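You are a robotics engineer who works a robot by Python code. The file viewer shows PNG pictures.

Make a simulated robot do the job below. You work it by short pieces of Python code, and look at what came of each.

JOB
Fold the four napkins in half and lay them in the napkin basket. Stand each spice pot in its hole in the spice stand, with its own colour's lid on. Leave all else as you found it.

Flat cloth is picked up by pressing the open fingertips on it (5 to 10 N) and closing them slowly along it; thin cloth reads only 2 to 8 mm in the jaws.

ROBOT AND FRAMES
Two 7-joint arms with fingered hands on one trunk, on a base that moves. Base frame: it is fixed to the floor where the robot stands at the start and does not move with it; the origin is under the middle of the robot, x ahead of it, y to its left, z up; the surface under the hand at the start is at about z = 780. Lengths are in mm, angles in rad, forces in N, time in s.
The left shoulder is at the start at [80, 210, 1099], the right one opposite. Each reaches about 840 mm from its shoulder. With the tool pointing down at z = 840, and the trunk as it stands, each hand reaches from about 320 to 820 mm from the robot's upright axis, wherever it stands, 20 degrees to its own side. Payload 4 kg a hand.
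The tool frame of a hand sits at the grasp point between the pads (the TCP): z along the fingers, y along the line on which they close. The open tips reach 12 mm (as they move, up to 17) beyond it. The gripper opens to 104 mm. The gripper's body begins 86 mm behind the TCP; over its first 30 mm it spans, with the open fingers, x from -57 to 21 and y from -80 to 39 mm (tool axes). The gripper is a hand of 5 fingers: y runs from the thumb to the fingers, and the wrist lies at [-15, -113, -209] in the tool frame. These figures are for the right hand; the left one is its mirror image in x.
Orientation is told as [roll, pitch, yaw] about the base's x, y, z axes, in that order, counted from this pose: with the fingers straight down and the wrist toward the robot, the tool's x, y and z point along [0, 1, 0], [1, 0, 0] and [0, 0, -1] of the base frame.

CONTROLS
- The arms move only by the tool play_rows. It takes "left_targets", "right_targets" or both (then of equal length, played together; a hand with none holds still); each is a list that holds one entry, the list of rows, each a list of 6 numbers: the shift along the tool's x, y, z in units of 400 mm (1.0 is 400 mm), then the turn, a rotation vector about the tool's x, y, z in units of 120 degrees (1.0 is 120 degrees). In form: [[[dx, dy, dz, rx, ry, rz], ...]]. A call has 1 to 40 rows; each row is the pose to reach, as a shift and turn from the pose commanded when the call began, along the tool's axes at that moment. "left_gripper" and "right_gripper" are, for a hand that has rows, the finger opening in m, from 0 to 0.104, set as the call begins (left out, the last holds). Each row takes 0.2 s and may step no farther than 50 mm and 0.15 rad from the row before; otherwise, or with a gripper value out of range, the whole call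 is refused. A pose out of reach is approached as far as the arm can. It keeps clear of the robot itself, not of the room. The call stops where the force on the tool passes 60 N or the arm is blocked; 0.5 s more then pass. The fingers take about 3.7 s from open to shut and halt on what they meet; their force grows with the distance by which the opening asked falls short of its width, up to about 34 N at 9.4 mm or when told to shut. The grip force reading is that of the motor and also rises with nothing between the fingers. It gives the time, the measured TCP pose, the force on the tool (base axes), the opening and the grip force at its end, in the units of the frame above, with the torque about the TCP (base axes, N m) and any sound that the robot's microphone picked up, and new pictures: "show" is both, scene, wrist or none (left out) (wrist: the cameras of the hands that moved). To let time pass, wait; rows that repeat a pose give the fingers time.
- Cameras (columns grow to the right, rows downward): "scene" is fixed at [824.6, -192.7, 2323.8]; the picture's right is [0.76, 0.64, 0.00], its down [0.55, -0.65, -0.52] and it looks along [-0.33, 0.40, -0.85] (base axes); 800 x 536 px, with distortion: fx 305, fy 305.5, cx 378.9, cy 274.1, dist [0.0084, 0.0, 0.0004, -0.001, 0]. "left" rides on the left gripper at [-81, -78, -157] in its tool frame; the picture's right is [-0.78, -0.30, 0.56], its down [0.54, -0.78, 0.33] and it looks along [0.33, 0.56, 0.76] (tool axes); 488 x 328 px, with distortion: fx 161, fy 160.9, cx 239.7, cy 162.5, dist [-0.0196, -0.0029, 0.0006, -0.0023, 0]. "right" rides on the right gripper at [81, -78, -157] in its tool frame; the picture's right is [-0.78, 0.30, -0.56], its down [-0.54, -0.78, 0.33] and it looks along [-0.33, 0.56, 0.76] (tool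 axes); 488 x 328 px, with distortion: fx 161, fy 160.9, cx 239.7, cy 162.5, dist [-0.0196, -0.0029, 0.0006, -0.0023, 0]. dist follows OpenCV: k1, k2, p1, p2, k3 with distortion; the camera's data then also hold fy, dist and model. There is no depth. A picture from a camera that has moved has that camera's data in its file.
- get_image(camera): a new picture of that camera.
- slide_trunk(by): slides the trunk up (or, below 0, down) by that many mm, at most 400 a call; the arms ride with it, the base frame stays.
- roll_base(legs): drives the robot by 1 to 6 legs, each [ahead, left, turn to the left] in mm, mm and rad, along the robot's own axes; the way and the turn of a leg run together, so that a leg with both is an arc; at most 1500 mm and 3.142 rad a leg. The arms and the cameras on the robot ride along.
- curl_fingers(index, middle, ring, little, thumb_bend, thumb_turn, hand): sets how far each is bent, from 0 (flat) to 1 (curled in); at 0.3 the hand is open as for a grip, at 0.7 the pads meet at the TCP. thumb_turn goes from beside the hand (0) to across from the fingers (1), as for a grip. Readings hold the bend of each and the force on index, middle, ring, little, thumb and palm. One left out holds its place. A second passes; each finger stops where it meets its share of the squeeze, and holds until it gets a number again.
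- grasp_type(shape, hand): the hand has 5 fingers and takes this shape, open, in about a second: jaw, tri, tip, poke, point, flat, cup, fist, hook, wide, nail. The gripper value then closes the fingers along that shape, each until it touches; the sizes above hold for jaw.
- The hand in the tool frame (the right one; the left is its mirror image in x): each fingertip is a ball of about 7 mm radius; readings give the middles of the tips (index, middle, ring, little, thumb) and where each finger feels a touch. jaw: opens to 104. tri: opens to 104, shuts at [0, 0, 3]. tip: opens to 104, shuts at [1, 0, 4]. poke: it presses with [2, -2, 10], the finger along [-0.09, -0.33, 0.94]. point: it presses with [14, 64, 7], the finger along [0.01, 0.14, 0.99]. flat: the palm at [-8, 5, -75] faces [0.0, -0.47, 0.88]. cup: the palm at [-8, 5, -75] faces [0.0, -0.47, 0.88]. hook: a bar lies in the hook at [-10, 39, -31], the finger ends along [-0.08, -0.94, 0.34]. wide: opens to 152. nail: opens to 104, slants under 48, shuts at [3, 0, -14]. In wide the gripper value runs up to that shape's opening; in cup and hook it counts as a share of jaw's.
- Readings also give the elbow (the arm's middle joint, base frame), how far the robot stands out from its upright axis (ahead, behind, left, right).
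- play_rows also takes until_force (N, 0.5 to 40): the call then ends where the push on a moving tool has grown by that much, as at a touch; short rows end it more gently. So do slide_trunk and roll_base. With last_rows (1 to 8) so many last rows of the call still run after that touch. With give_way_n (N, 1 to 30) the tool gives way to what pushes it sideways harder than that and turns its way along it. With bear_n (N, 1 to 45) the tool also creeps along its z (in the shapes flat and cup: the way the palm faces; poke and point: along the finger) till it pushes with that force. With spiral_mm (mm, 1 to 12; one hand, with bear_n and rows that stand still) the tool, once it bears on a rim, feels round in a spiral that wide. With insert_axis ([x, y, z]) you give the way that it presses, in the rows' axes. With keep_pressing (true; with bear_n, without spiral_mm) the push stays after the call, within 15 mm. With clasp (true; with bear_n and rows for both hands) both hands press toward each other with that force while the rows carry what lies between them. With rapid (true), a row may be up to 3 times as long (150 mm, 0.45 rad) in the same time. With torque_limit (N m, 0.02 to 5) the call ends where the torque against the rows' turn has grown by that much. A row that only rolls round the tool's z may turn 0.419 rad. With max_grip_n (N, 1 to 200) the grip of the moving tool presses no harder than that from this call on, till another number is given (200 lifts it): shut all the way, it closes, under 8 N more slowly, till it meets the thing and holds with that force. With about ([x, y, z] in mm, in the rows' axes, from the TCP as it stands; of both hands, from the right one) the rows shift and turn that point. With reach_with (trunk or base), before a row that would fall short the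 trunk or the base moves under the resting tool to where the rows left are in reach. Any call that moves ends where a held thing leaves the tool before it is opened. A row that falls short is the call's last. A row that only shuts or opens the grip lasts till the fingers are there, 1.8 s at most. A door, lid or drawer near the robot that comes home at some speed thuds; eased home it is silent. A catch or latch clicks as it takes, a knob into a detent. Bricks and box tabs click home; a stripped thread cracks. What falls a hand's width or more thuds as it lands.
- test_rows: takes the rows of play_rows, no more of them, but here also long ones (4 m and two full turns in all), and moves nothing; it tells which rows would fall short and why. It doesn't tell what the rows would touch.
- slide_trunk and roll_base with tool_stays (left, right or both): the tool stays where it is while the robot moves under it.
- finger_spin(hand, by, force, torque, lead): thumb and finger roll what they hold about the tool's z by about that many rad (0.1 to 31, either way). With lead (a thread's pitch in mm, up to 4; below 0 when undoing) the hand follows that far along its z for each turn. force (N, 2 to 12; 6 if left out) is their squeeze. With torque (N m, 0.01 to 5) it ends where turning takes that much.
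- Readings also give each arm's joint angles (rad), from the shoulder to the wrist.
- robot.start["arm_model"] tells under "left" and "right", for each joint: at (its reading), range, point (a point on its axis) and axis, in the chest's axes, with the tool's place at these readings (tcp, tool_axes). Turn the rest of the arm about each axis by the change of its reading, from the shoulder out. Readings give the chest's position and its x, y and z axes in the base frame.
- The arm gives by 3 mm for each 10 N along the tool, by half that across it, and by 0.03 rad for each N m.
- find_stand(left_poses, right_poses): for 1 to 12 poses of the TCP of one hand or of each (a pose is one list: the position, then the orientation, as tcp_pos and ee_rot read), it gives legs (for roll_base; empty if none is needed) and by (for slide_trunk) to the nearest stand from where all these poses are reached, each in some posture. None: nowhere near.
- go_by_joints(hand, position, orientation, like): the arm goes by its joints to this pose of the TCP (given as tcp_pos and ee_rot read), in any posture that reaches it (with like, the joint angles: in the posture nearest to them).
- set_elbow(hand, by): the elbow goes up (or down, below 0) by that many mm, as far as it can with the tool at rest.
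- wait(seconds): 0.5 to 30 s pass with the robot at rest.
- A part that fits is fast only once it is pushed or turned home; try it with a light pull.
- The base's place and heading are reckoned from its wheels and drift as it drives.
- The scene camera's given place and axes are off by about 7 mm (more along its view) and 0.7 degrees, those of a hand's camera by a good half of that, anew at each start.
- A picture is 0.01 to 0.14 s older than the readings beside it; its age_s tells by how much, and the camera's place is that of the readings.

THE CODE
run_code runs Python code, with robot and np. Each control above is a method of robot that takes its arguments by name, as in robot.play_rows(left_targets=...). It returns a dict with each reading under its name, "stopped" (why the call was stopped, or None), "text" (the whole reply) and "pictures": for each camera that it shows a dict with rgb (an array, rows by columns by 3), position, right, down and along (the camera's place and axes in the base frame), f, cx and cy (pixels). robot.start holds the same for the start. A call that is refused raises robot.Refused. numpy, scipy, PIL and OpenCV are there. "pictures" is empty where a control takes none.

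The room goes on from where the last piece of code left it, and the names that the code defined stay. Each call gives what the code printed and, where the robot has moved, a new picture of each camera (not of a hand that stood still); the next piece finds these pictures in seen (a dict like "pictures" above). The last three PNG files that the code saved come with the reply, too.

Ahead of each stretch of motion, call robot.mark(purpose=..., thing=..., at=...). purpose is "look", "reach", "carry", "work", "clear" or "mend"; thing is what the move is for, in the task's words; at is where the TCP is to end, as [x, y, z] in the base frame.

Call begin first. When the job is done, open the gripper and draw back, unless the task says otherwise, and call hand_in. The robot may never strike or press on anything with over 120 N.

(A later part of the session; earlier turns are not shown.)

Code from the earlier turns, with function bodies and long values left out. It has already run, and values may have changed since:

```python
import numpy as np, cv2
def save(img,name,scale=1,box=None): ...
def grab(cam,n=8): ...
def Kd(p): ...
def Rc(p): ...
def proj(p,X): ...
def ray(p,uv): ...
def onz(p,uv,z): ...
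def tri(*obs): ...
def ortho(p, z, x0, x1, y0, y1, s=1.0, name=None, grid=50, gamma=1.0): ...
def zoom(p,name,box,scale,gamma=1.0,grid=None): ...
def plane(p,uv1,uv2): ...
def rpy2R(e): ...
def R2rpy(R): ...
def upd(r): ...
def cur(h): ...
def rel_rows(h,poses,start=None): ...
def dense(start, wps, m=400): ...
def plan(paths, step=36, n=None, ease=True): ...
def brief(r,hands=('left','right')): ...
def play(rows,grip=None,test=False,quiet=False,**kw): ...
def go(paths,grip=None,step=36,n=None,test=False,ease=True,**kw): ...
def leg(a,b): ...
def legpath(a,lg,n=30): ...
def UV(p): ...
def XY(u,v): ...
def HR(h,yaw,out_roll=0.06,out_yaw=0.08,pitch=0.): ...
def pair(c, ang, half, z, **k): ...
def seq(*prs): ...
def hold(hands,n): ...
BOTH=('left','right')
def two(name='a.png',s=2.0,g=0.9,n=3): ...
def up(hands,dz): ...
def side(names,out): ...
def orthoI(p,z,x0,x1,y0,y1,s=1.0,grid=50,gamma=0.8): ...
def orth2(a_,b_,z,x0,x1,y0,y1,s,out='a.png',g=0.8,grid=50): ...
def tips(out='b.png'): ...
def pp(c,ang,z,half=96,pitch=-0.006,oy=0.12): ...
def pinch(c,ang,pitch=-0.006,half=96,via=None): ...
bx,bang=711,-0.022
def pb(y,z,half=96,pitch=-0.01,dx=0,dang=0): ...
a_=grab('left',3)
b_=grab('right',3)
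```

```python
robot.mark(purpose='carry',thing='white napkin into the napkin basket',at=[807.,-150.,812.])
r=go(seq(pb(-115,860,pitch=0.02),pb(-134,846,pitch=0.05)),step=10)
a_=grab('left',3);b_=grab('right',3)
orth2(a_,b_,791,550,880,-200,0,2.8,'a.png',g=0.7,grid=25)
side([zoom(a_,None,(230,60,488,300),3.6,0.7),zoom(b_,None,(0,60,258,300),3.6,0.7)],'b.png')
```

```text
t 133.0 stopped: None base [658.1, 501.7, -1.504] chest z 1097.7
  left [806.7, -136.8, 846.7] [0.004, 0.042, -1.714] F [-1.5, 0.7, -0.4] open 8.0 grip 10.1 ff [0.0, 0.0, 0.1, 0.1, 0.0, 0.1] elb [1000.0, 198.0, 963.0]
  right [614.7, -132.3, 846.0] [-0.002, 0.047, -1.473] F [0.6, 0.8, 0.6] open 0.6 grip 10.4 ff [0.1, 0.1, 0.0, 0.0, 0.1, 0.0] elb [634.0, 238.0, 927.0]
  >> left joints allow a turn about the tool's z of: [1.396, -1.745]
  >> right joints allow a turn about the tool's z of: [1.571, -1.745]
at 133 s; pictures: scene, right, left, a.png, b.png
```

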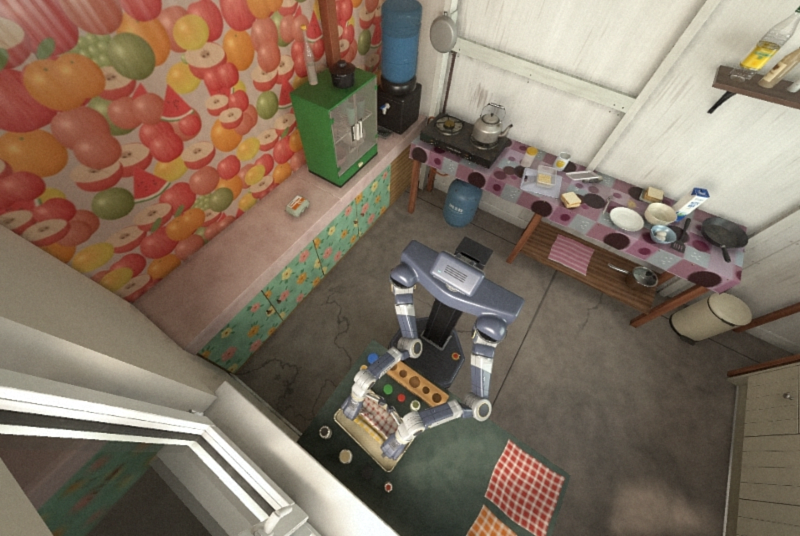

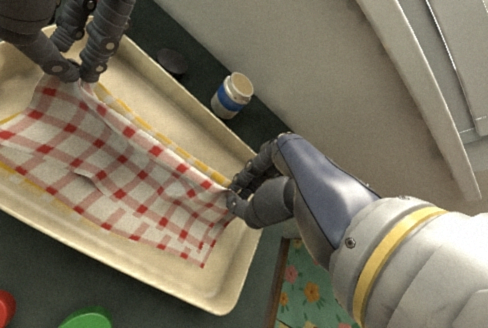

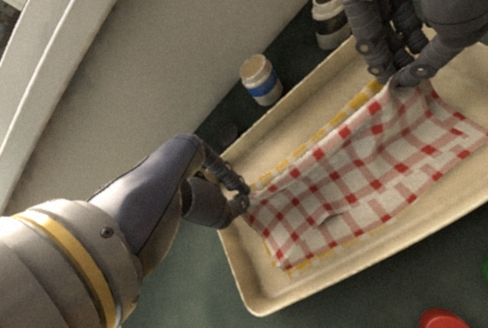

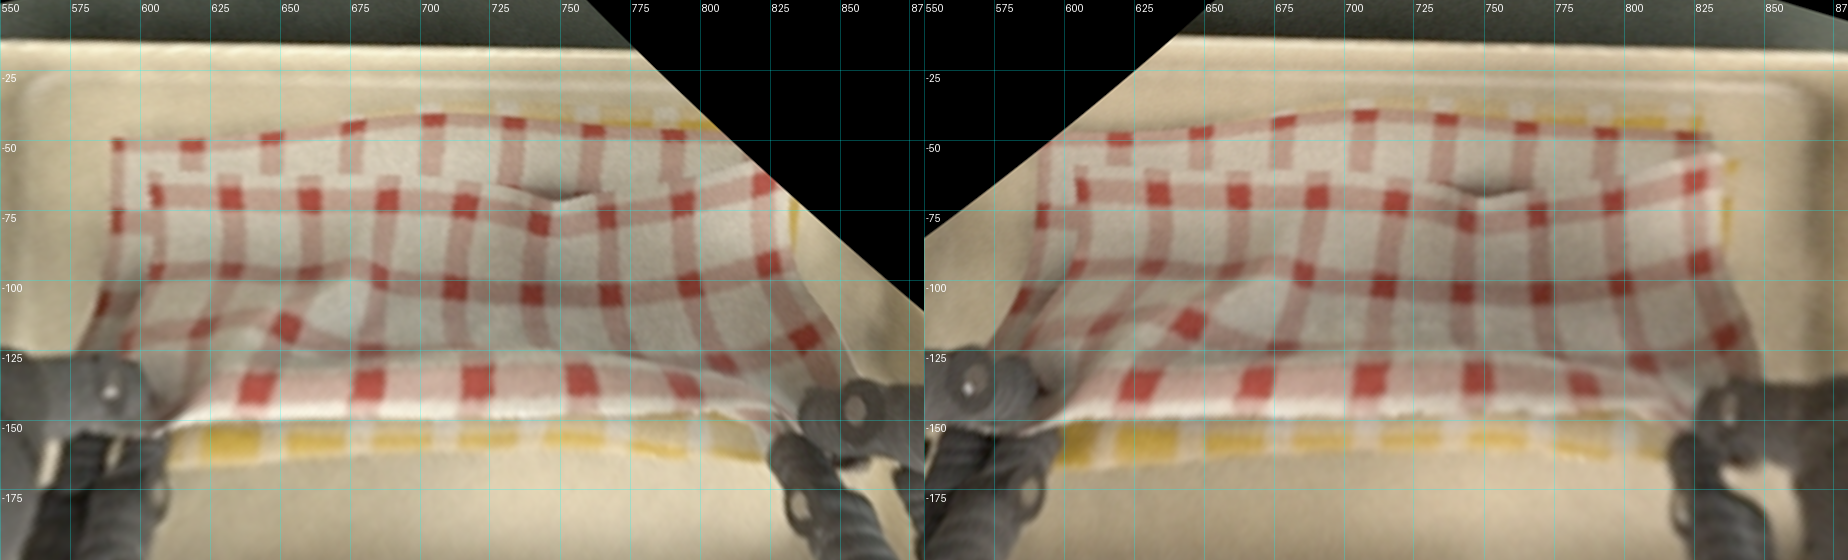

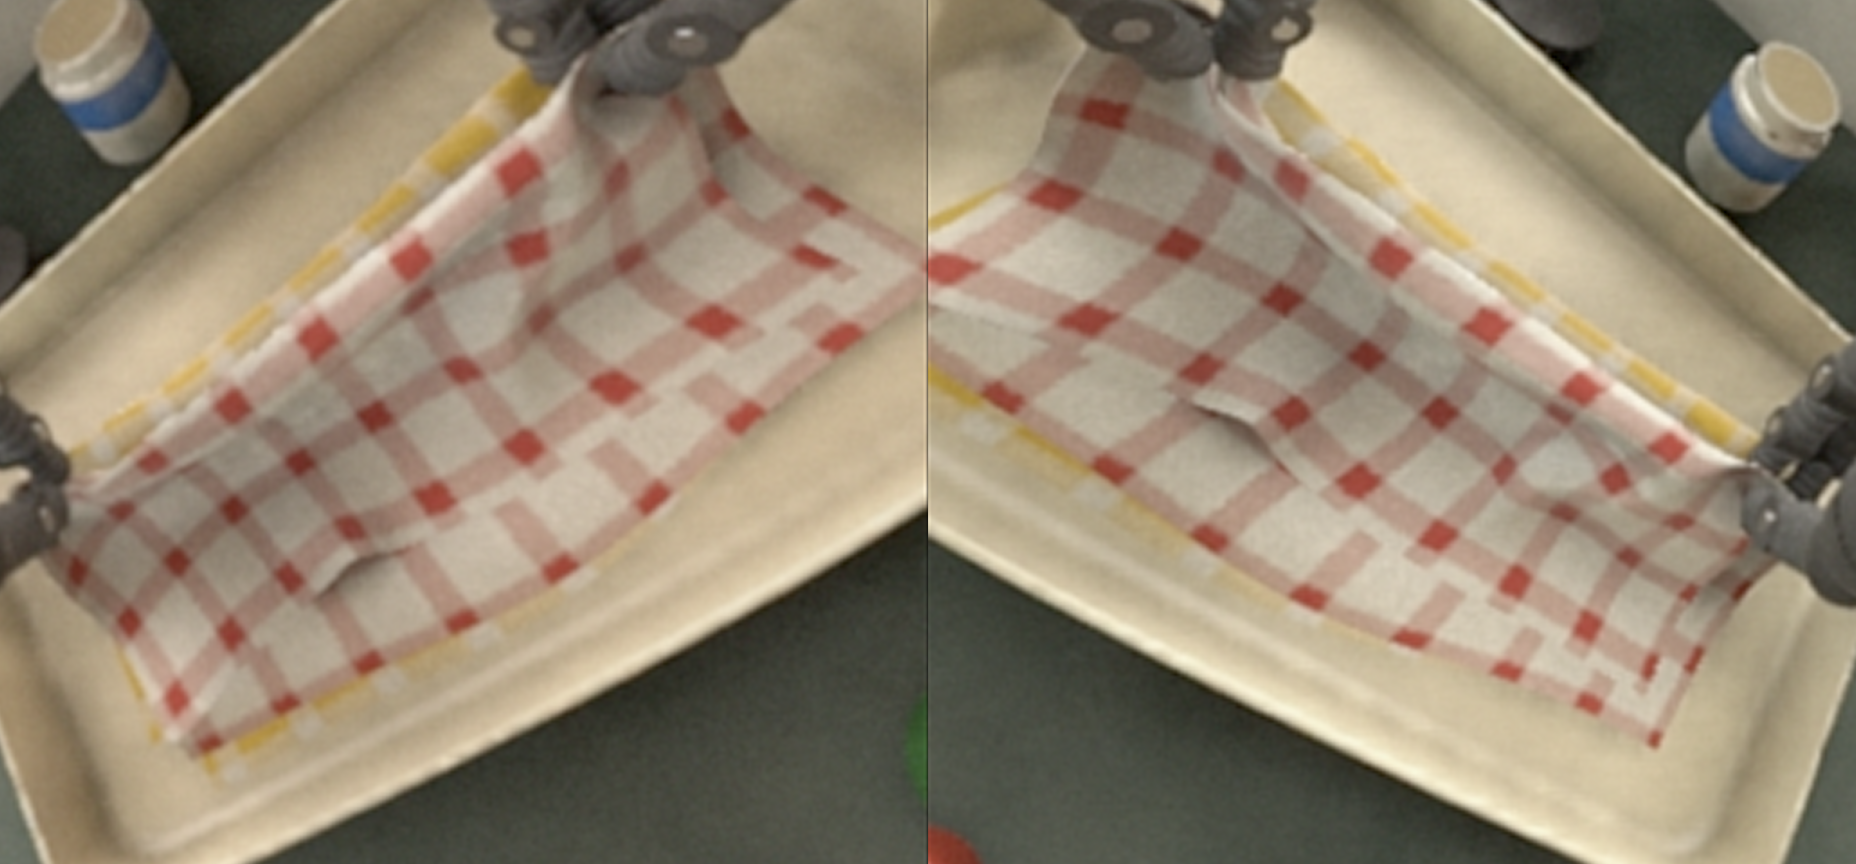

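```python
r=go(seq(pb(-146,830,pitch=0.08),pb(-155,813,pitch=0.11)),step=12)
robot.mark(purpose='clear',thing='let go of the white napkin',at=[807.,-150.,900.])
r=play(hold(BOTH,1),grip={'left':17,'right':15})
a_=grab('left',2);b_=grab('right',2)
orth2(a_,b_,793,550,880,-230,0,2.8,'a.png',g=0.7,grid=25)
side([zoom(a_,None,(230,20,488,300),3.6,0.7),zoom(b_,None,(0,20,258,300),3.6,0.7)],'b.png')
```

```text
t 134.6 stopped: None base [658.1, 501.7, -1.504] chest z 1097.7
  left [806.5, -156.5, 812.5] [-0.005, 0.11, -1.705] F [-0.6, -0.1, -0.1] open 8.0 grip 10.2 ff [0.0, 0.0, 0.1, 0.0, 0.0, 0.0] elb [980.0, 187.0, 966.0]
  right [614.9, -153.1, 813.4] [0.0, 0.108, -1.473] F [-0.2, 2.2, 0.1] open 0.7 grip 9.8 ff [0.1, 0.0, 0.0, 0.1, 0.0, 0.1] elb [623.0, 220.0, 934.0]
  >> left joints allow a turn about the tool's z of: [1.047, -1.396]
  >> right joints allow a turn about the tool's z of: [1.222, -1.396]
t 135.6 stopped: None base [658.1, 501.7, -1.504] chest z 1097.7
  left [806.8, -156.5, 812.5] [-0.005, 0.11, -1.707] F [-0.2, -0.1, -0.2] open 16.7 grip 0.1 ff [0.1, 0.0, 0.1, 0.0, 0.1, 0.0] elb [981.0, 187.0, 966.1]
  right [615.0, -153.3, 812.7] [0.005, 0.113, -1.473] F [-0.4, 1.2, 0.1] open 13.9 grip 0.0 ff [0.0, 0.1, 0.1, 0.0, 0.0, 0.1] elb [623.0, 219.0, 934.0]
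  >> left_mean force: [-0.33, -0.09, -0.2]
  >> right_mean force: [-0.28, 1.39, 0.07]
  >> left joints allow a turn about the tool's z of: [1.047, -1.396]
  >> right joints allow a turn about the tool's z of: [1.222, -1.396]
at 136 s; pictures: scene, right, left, a.png, b.png
```

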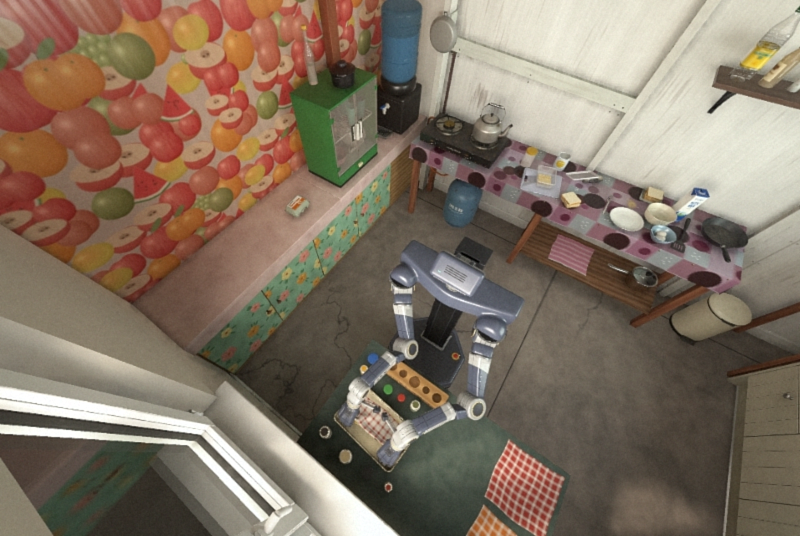

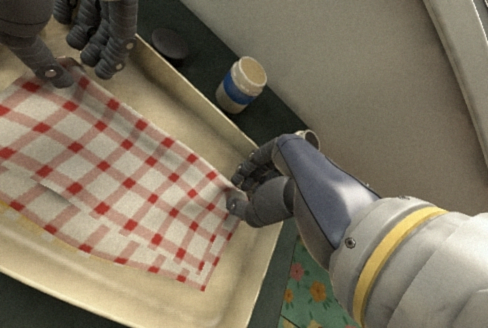

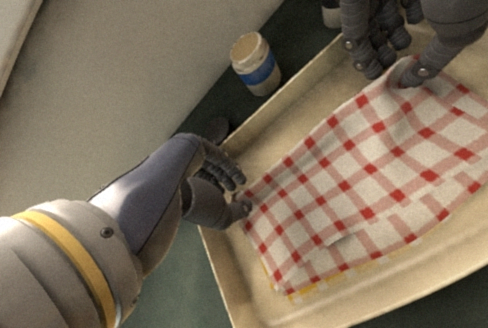

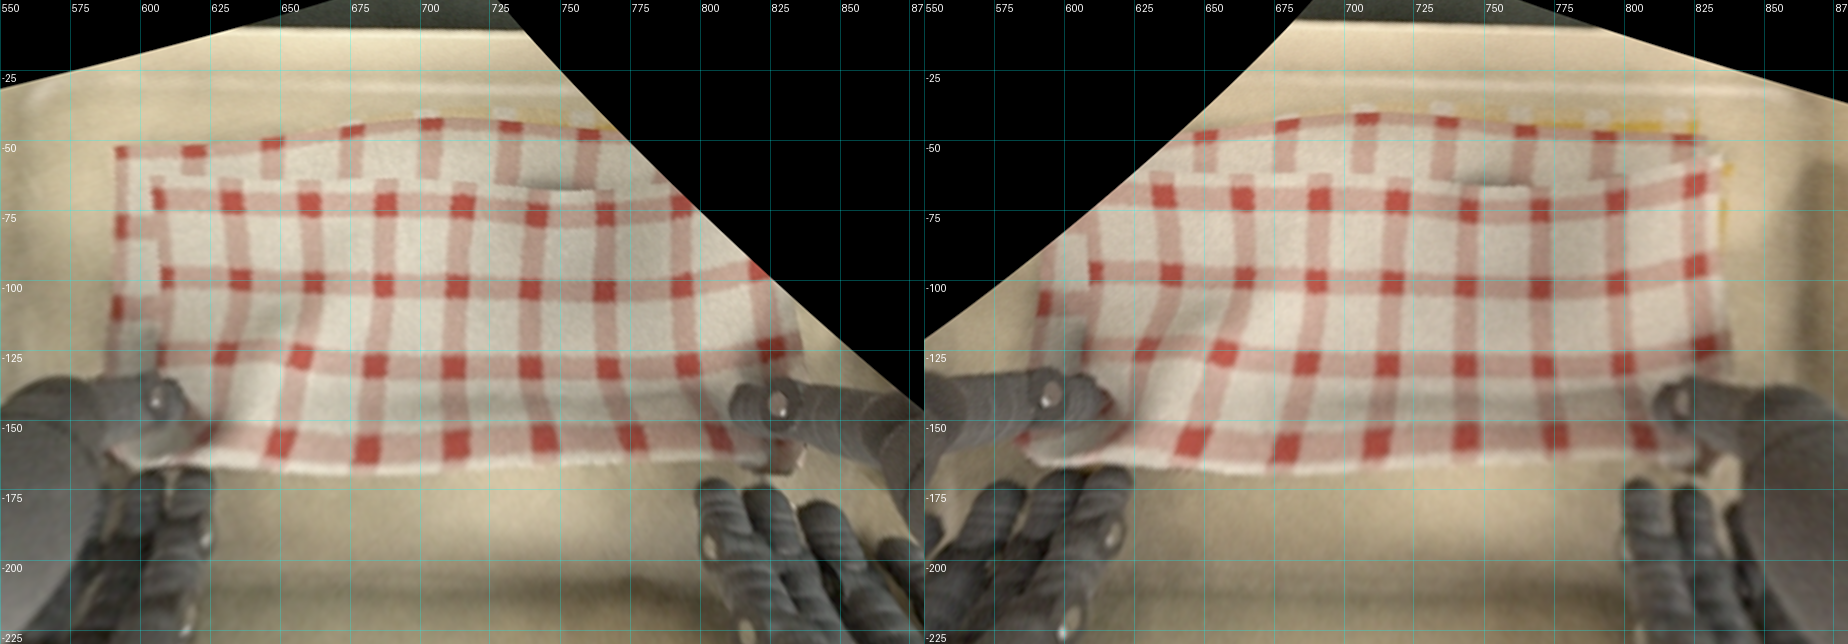

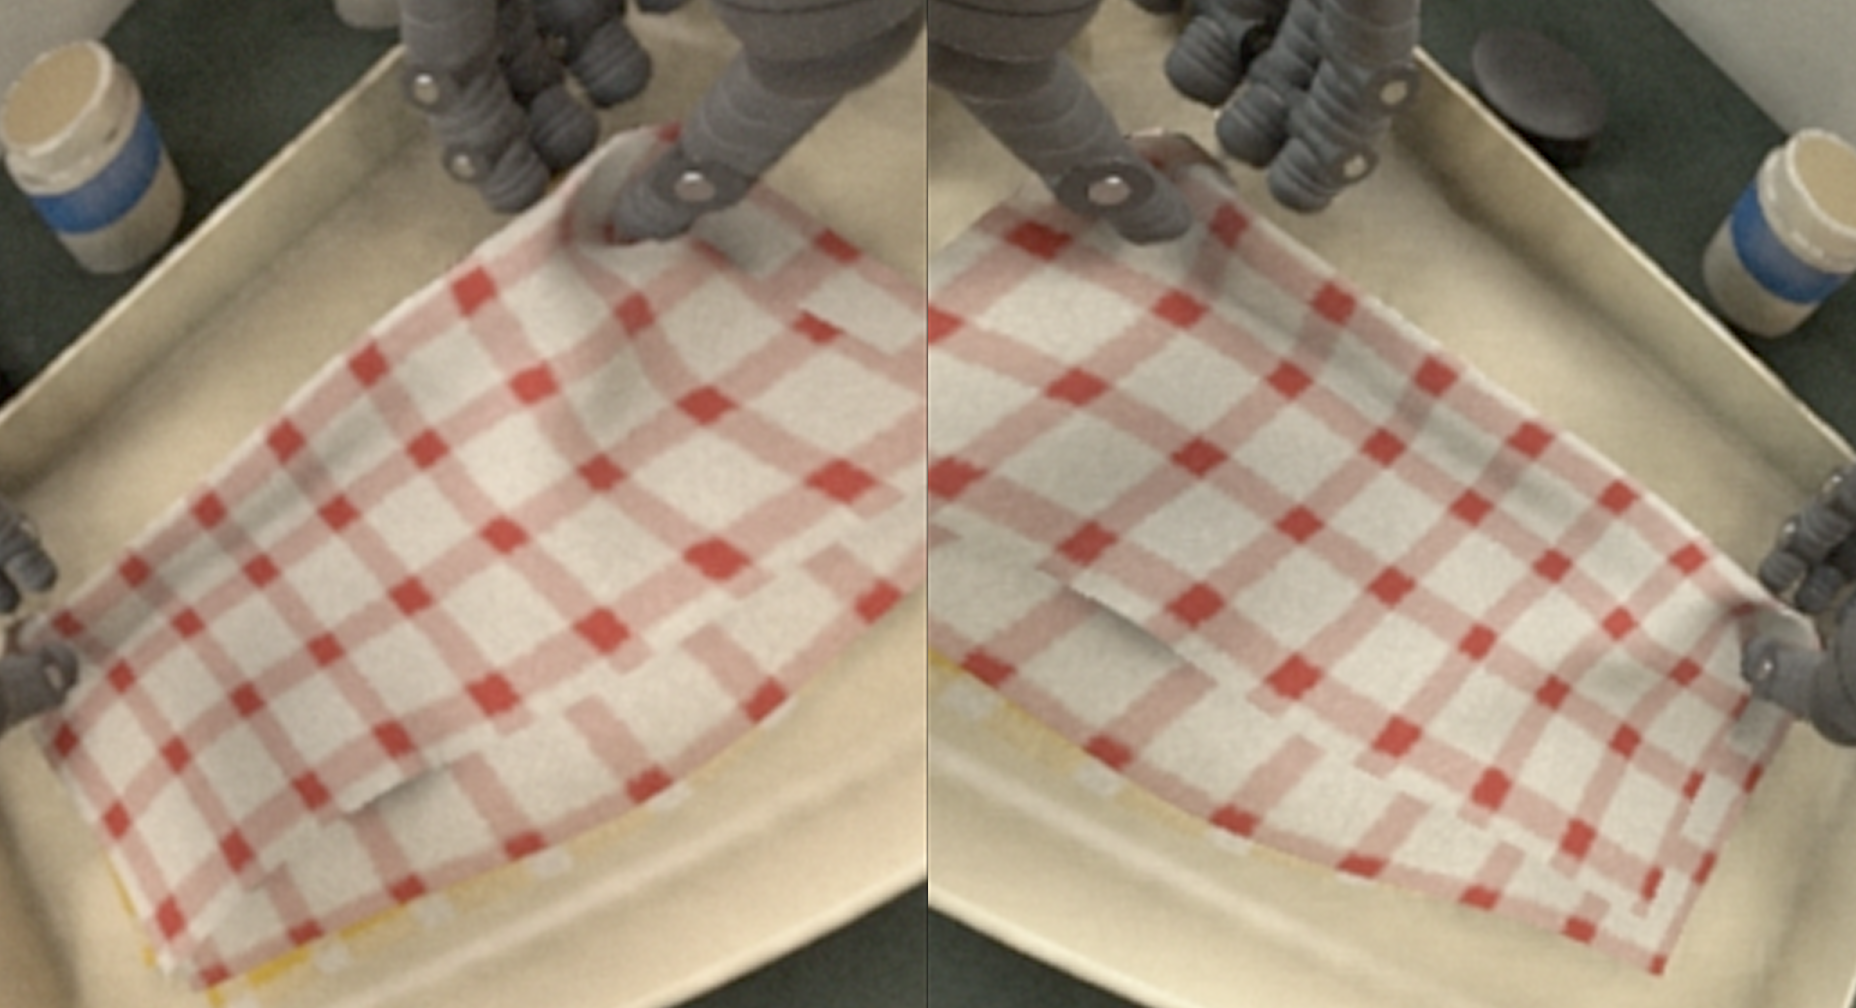

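```python
r=go(seq(pb(-153,838,pitch=0.09),pp((711,-110),0.02,895),pp((711,45),0.075,915)),step=30,quiet=True)
robot.mark(purpose='reach',thing='red napkin',at=[1440.,105.,794.])
for h in BOTH:
    r=upd(robot.grasp_type(shape='tip',hand=h)); print(r[h+'_fingertips'],r[h+'_opening'],r[h+'_bend'])
r=upd(robot.roll_base(legs=[[0,634,0]])); brief(r)
a_=grab('left',4);b_=grab('right',4)
orth2(a_,b_,782,1160,1530,-80,280,2.5,'a.png',g=0.7,grid=25)
```

```text
[[-0.9, 54.9, 3.9], [8.6, -3.2, -43.6], [24.9, -7.5, -50.9], [35.8, -9.2, -55.8], [-0.2, -59.7, 2.1]] 94.5 [0.32, 0.91, 0.93, 0.93, 0.34, 0.97]
[[0.5, 56.8, 1.6], [-8.8, -3.6, -42.9], [-25.6, -7.3, -53.4], [-36.2, -8.7, -57.4], [0.0, -58.1, 2.2]] 89.7 [0.32, 0.9, 0.94, 0.94, 0.35, 0.98]
t 144.3 stopped: None base [1292.8, 549.6, -1.509] chest z 1098.0
  left [1442.3, 99.0, 915.9] [0.004, -0.002, -1.62] F [0.3, 0.9, 0.8] open 94.4 grip 0.0 ff [0.1, 0.0, 0.1, 0.0, 0.0, 0.1] elb [1682.0, 295.0, 937.0]
  right [1249.7, 86.5, 915.2] [-0.002, -0.007, -1.379] F [-1.9, 1.8, -0.8] open 93.2 grip 0.1 ff [0.0, 0.1, 0.1, 0.0, 0.0, 0.0] elb [1291.0, 370.0, 890.0]
at 147 s; pictures: scene, right, left, a.png
```

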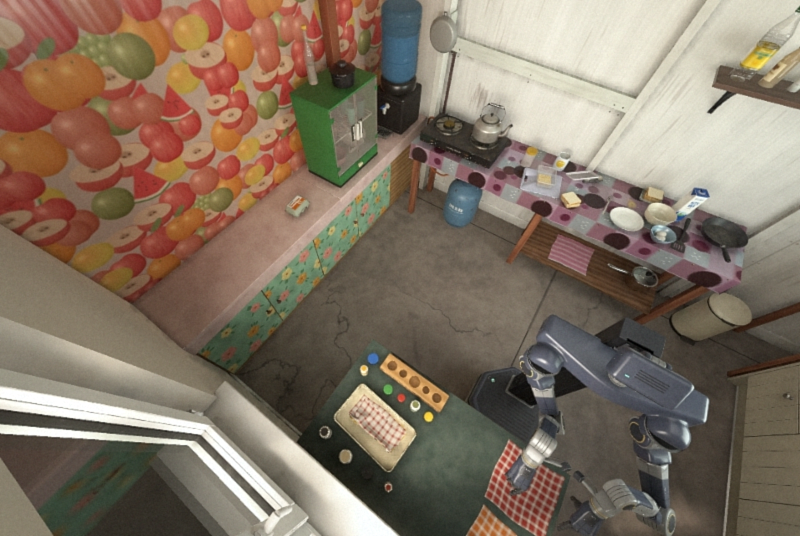

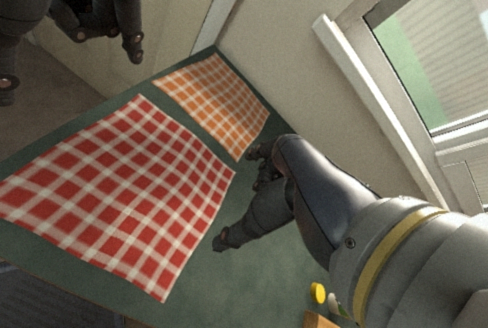

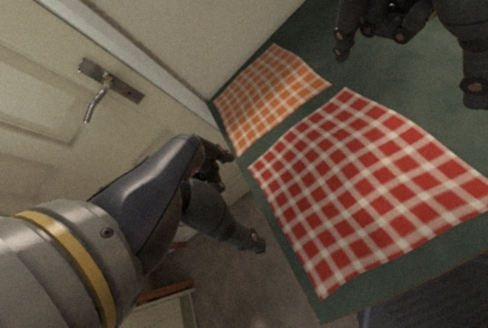

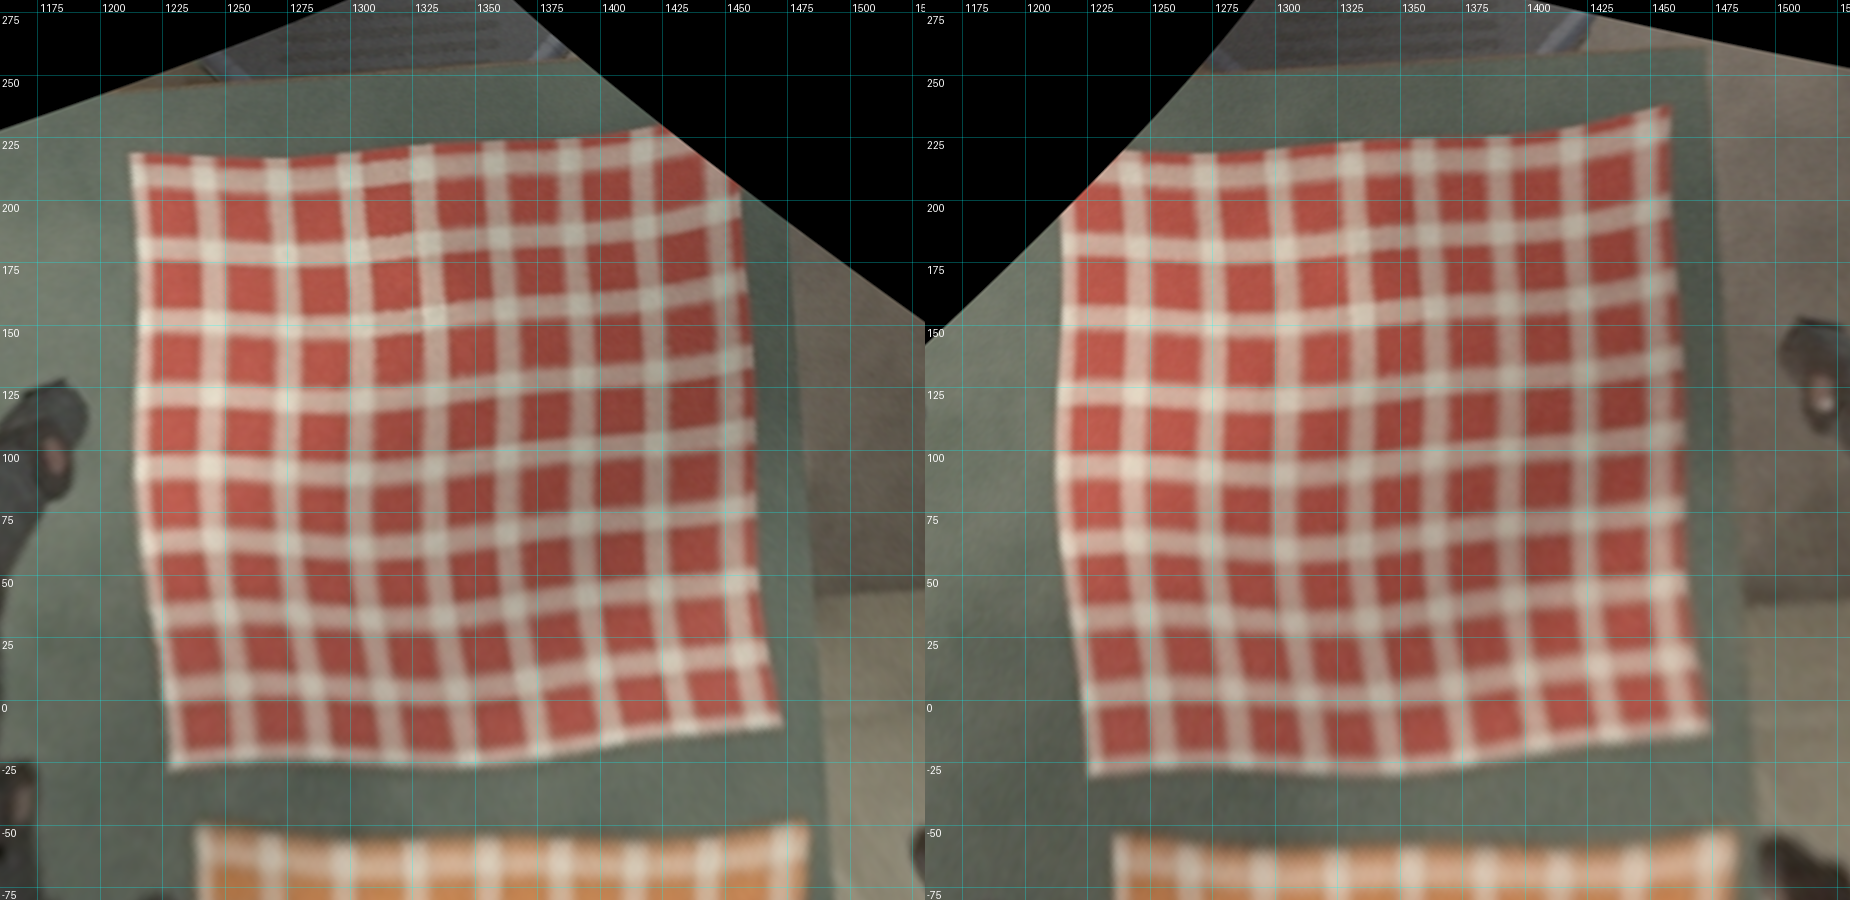

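```python
c=np.array([1338,102.7]);ang=0.058
r=go(seq(pp(c,ang,835,100,-0.006,0.1),pp(c,ang,797,100,-0.006,0.1)),step=20,grip={'left':58,'right':58})
print(r['left_fingertips'],r['right_fingertips'])
```

```text
t 151.0 stopped: None base [1293.0, 549.6, -1.509] chest z 1098.1
  left [1438.8, 108.5, 796.8] [-0.005, -0.005, -1.609] F [0.5, 0.1, 1.3] open 58.0 grip 0.1 ff [0.1, 0.0, 0.0, 0.0, 0.0, 0.0] elb [1676.0, 380.0, 870.0]
  right [1239.2, 97.0, 797.1] [-0.004, -0.007, -1.414] F [-1.1, 0.0, -0.7] open 57.3 grip 0.0 ff [0.0, 0.1, 0.0, 0.0, 0.0, 0.1] elb [1204.0, 446.0, 820.0]
  >> left joints allow a turn about the tool's z of: [3.84, -0.698]
  >> right joints allow a turn about the tool's z of: [3.316, -1.222]
[[0.2, 35.7, 4.6], [9.1, -4.0, -46.7], [24.7, -7.6, -55.3], [35.1, -8.2, -62.3], [0.2, -37.2, 2.1]] [[0.8, 34.9, 4.0], [-9.4, -4.0, -47.3], [-24.8, -7.4, -55.0], [-37.2, -7.7, -61.6], [0.3, -36.8, 2.5]]
at 151 s; pictures: scene, right, left
```

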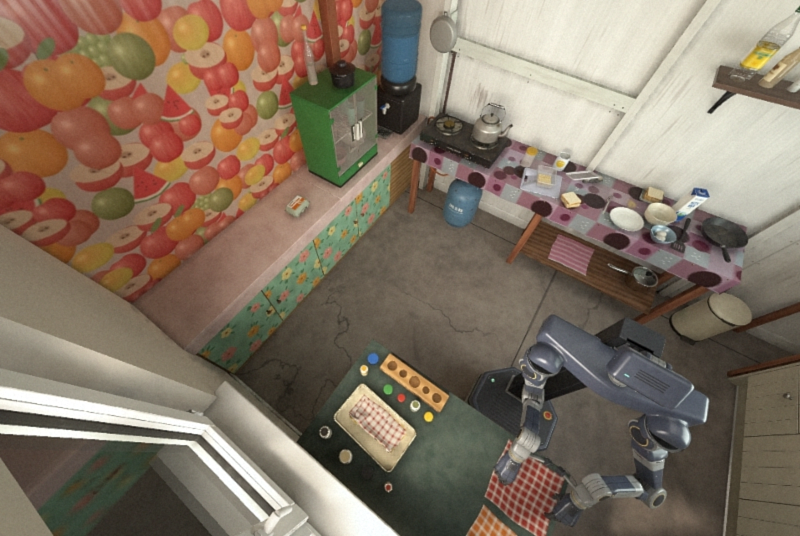

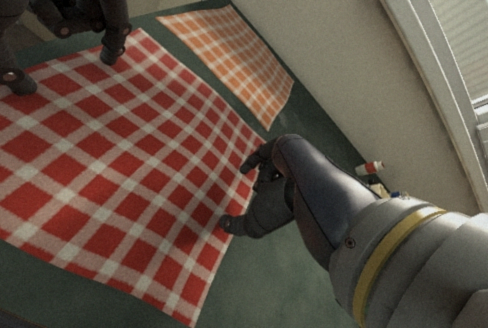

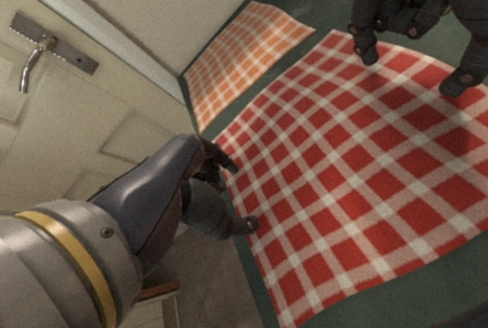

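```python
robot.mark(purpose='work',thing='pinch the red napkin on its middle line',at=[1438.,108.,793.])
rows=plan(seq(pp(c+[0,-0.7],ang,795,100,-0.011,0.1)),n=2); rows={h:rows[h]+[rows[h][-1]]*6 for h in BOTH}
r=play(rows,bear_n=9)
print(r['left_fingertips'],r['right_fingertips'])
r=play(hold(BOTH,1),grip={'left':0,'right':0},max_grip_n=7.5)
print(r['left_fingertips'],r['right_fingertips'])
a_,b_=tips()
orth2(a_,b_,782,1160,1530,-80,280,2.5,'a.png',g=0.7,grid=25)
```

```text
t 153.0 stopped: None base [1293.0, 549.6, -1.509] chest z 1098.2
  left [1438.0, 108.6, 792.2] [0.0, -0.01, -1.62] F [1.0, -0.9, 8.9] open 58.2 grip 0.0 ff [0.1, 0.1, 0.1, 0.0, 0.5, 0.0] elb [1676.0, 383.0, 868.0]
  right [1239.1, 96.5, 792.8] [0.005, -0.005, -1.412] F [-1.8, -0.3, 10.7] open 58.7 grip 0.1 ff [0.0, 0.0, 0.1, 0.0, 0.0, 0.0] elb [1201.0, 447.0, 819.0]
  >> left_mean force: [0.81, -0.79, 8.01]
  >> left_touch: [-, -, -, -, [-3.9, -41.1, 12.5]]
  >> right_mean force: [-1.69, 0.16, 10.15]
  >> left joints allow a turn about the tool's z of: [3.84, -0.698]
  >> right joints allow a turn about the tool's z of: [3.316, -1.222]
[[0.2, 35.7, 4.6], [9.1, -4.0, -46.7], [24.7, -7.6, -55.3], [35.1, -8.2, -62.3], [0.2, -37.2, 2.1]] [[0.8, 34.9, 4.0], [-9.4, -4.0, -47.3], [-24.8, -7.4, -55.0], [-37.2, -7.7, -61.6], [-0.7, -37.1, 2.2]]
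t 155.9 stopped: stopped in row 1 (left hand): the held thing left the tool; the commanded pose is now the measured one base [1293.0, 549.4, -1.509] chest z 1097.9
  left [1437.3, 108.4, 791.3] [0.0, -0.004, -1.622] F [-0.4, 1.3, 0.7] open 22.7 grip 7.8 ff [0.0, 0.0, 0.0, 0.0, 0.0, 0.0] elb [1676.0, 382.0, 868.0]
  right [1238.7, 97.0, 792.8] [0.004, -0.002, -1.412] F [-0.5, 1.0, 3.8] open 25.3 grip 0.2 ff [2.0, 0.0, 0.0, 0.0, 0.0, 0.0] elb [1201.0, 447.0, 818.0]
  >> left_mean force: [0.45, 1.06, 8.4]
  >> right_mean force: [-0.84, 1.21, 9.3]
  >> right_touch: [[3.7, 12.5, 11.4], -, -, -, -]
  >> left joints allow a turn about the tool's z of: [3.84, -0.698]
  >> right joints allow a turn about the tool's z of: [3.316, -1.222]
  >> stopped in row 1 (left hand): the held thing left the tool; the commanded pose is now the measured one
[[-0.6, 8.1, 1.6], [9.5, -3.0, -58.0], [25.0, -4.8, -64.1], [36.9, -5.8, -70.1], [-0.2, -15.4, 1.8]] [[2.0, 10.0, 4.0], [-9.0, -3.6, -48.2], [-24.8, -7.4, -55.0], [-35.4, -8.3, -61.3], [-0.3, -32.0, 2.5]]
at 157 s; pictures: scene, right, left, b.png, a.png
```

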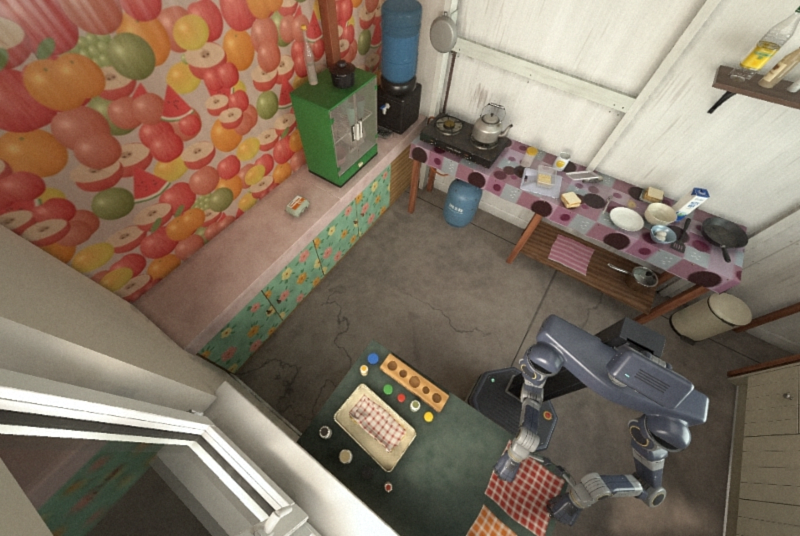

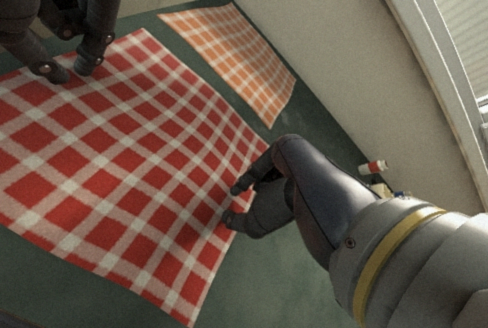

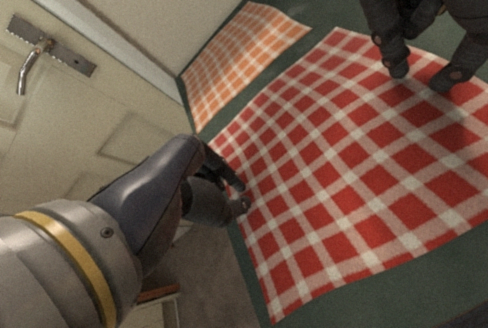

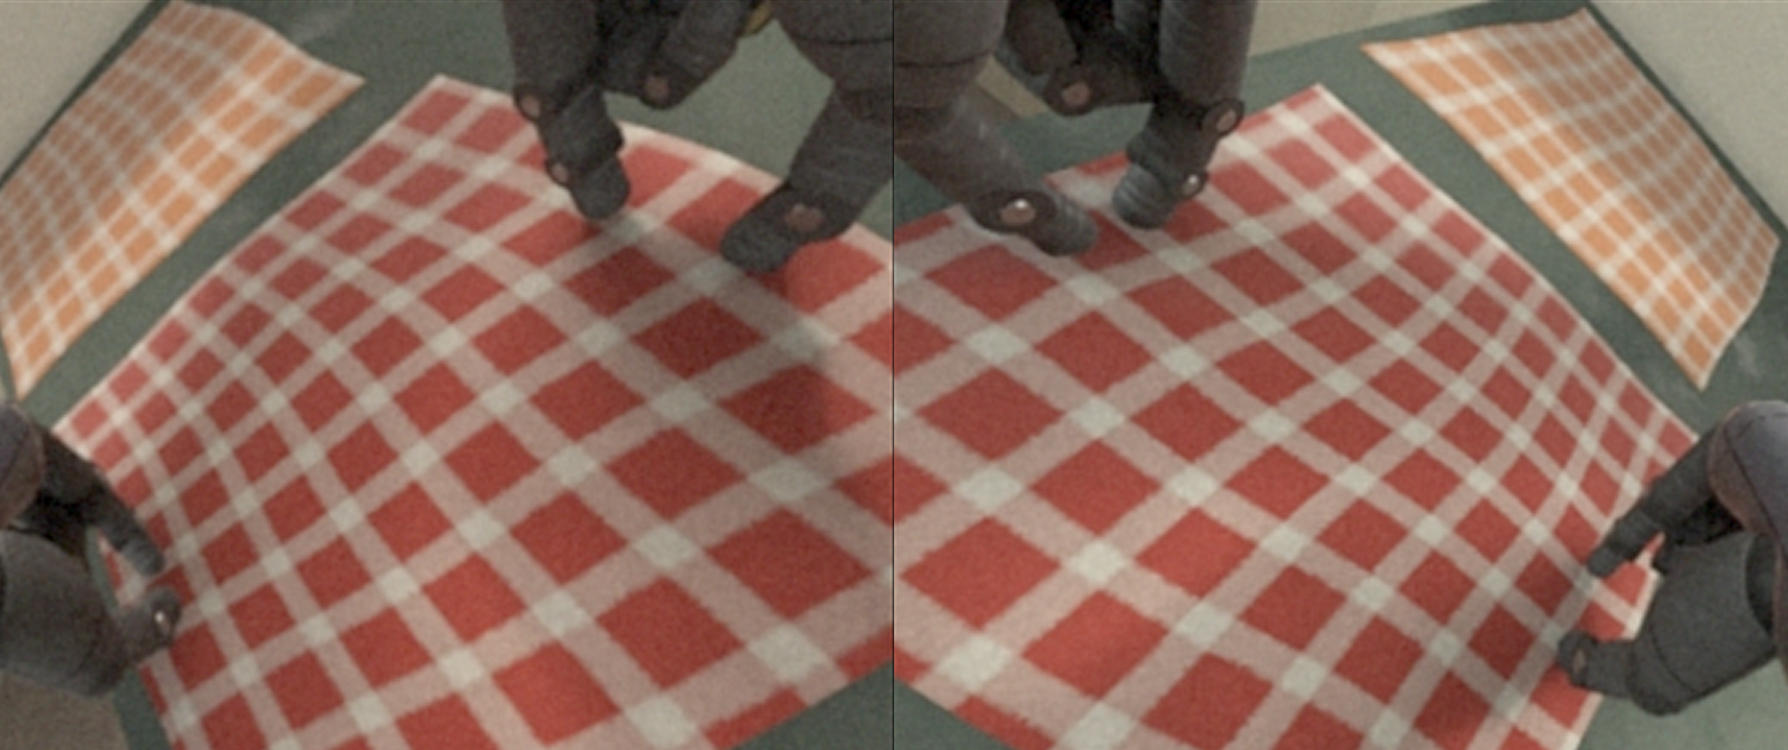

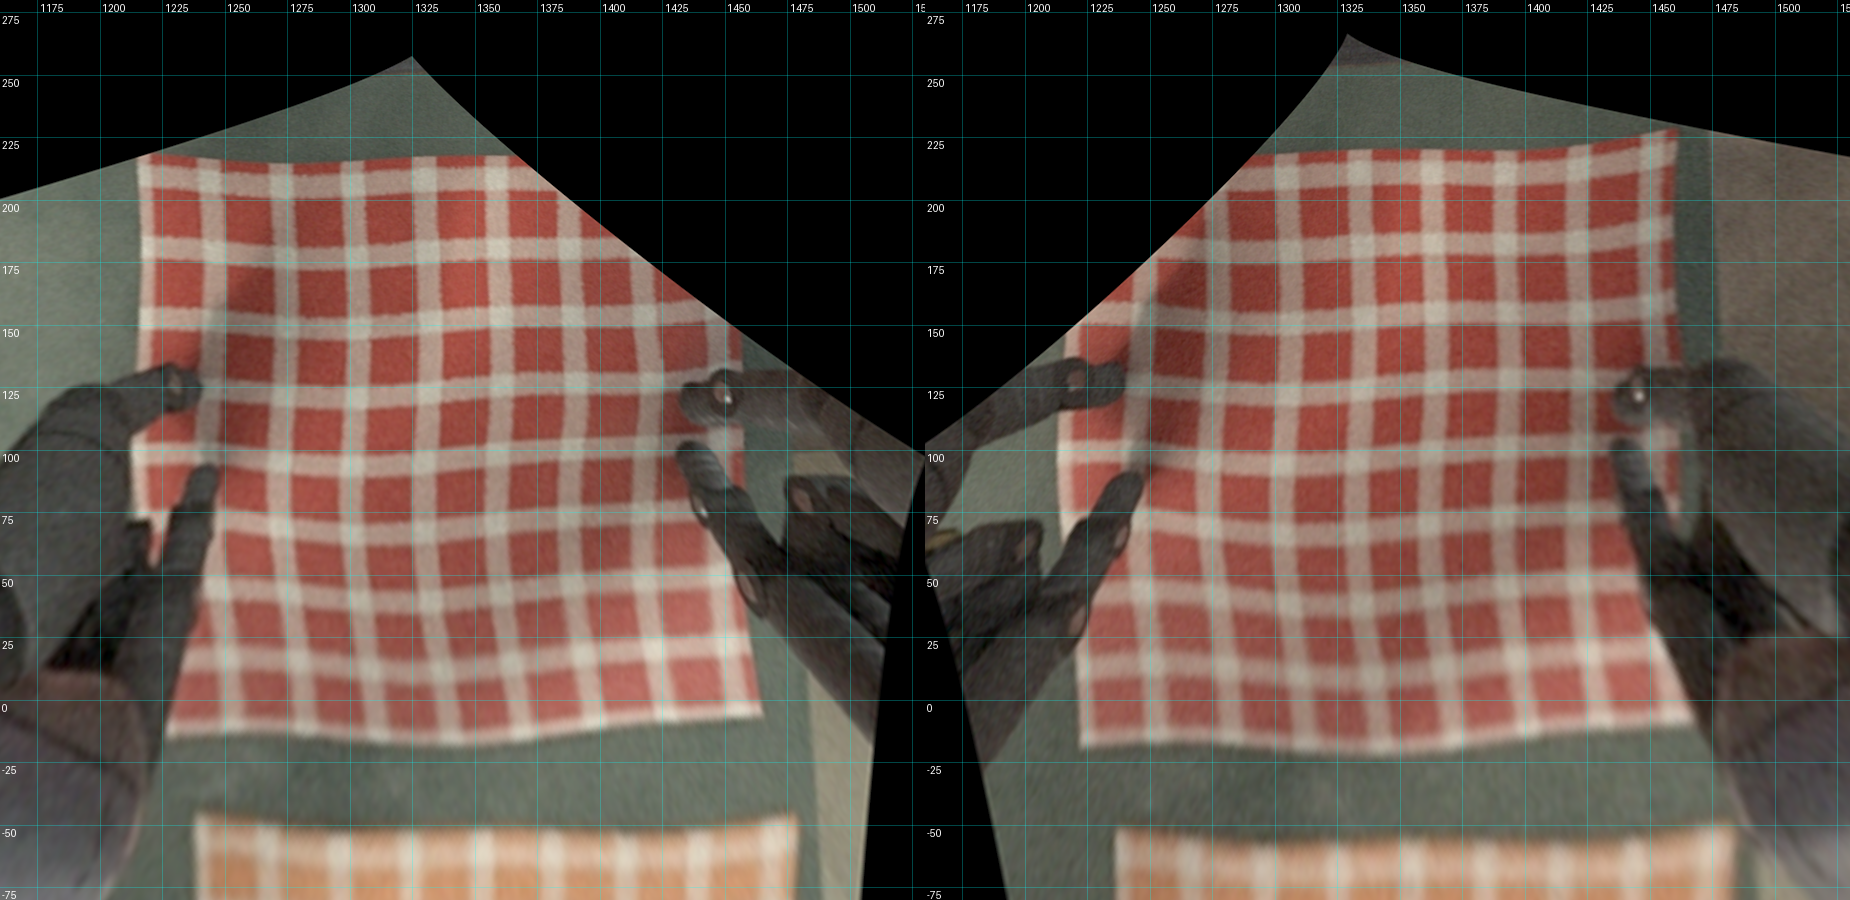

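```python
robot.mark(purpose='mend',thing='pinch the red napkin again',at=[1437.,109.,793.])
def pt(c,ang,z,half=100,pitch=-0.011,roll=0.13,oy=0.0): return pair(c,ang,half,z,out_roll=roll,out_yaw=oy,pitch=pitch)
r=go(up(BOTH,20),n=3,quiet=True)
c=np.array([1337,105.]);ang=0.036
rows=plan(seq(pt(c,ang,810),pt(c,ang,795)),n=9)
rows={h:[cur(h)]*2+rows[h] for h in BOTH}
r=play(rows,grip={'left':72,'right':72},quiet=True)
r=play(hold(BOTH,6),bear_n=7.5)
print(r['left_fingertips'],r['right_fingertips'])
a_=grab('left',1);b_=grab('right',1)
orth2(a_,b_,782,1160,1530,-80,280,2.5,'a.png',g=0.7,grid=25)
```

```text
t 163.5 stopped: None base [1293.0, 549.6, -1.509] chest z 1098.2
  left [1436.9, 108.8, 792.1] [-0.127, -0.005, -1.539] F [0.2, -0.6, 6.9] open 73.9 grip 0.0 ff [0.0, 0.0, 0.1, 0.1, 0.1, 0.0] elb [1665.0, 407.0, 852.0]
  right [1237.7, 101.5, 792.1] [0.133, -0.009, -1.531] F [-2.8, -0.5, 7.6] open 71.1 grip 0.0 ff [0.0, 0.1, 0.0, 0.1, 5.6, 0.1] elb [1190.0, 455.0, 814.0]
  >> left_mean force: [-0.09, -0.6, 5.36]
  >> right_mean force: [-1.82, 0.11, 5.72]
  >> right_touch: [-, -, -, -, [-6.7, -48.1, 10.5]]
  >> left joints allow a turn about the tool's z of: [3.84, -0.698]
  >> right joints allow a turn about the tool's z of: [3.316, -1.396]
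[[0.9, 42.8, 4.4], [8.9, -4.3, -48.1], [24.7, -6.4, -56.4], [37.1, -8.1, -62.4], [0.2, -43.5, 3.3]] [[-0.2, 42.7, 3.7], [-9.0, -4.8, -46.9], [-25.3, -6.5, -56.3], [-36.7, -8.2, -63.0], [-0.4, -44.2, 2.3]]
at 164 s; pictures: scene, right, left, a.png
```

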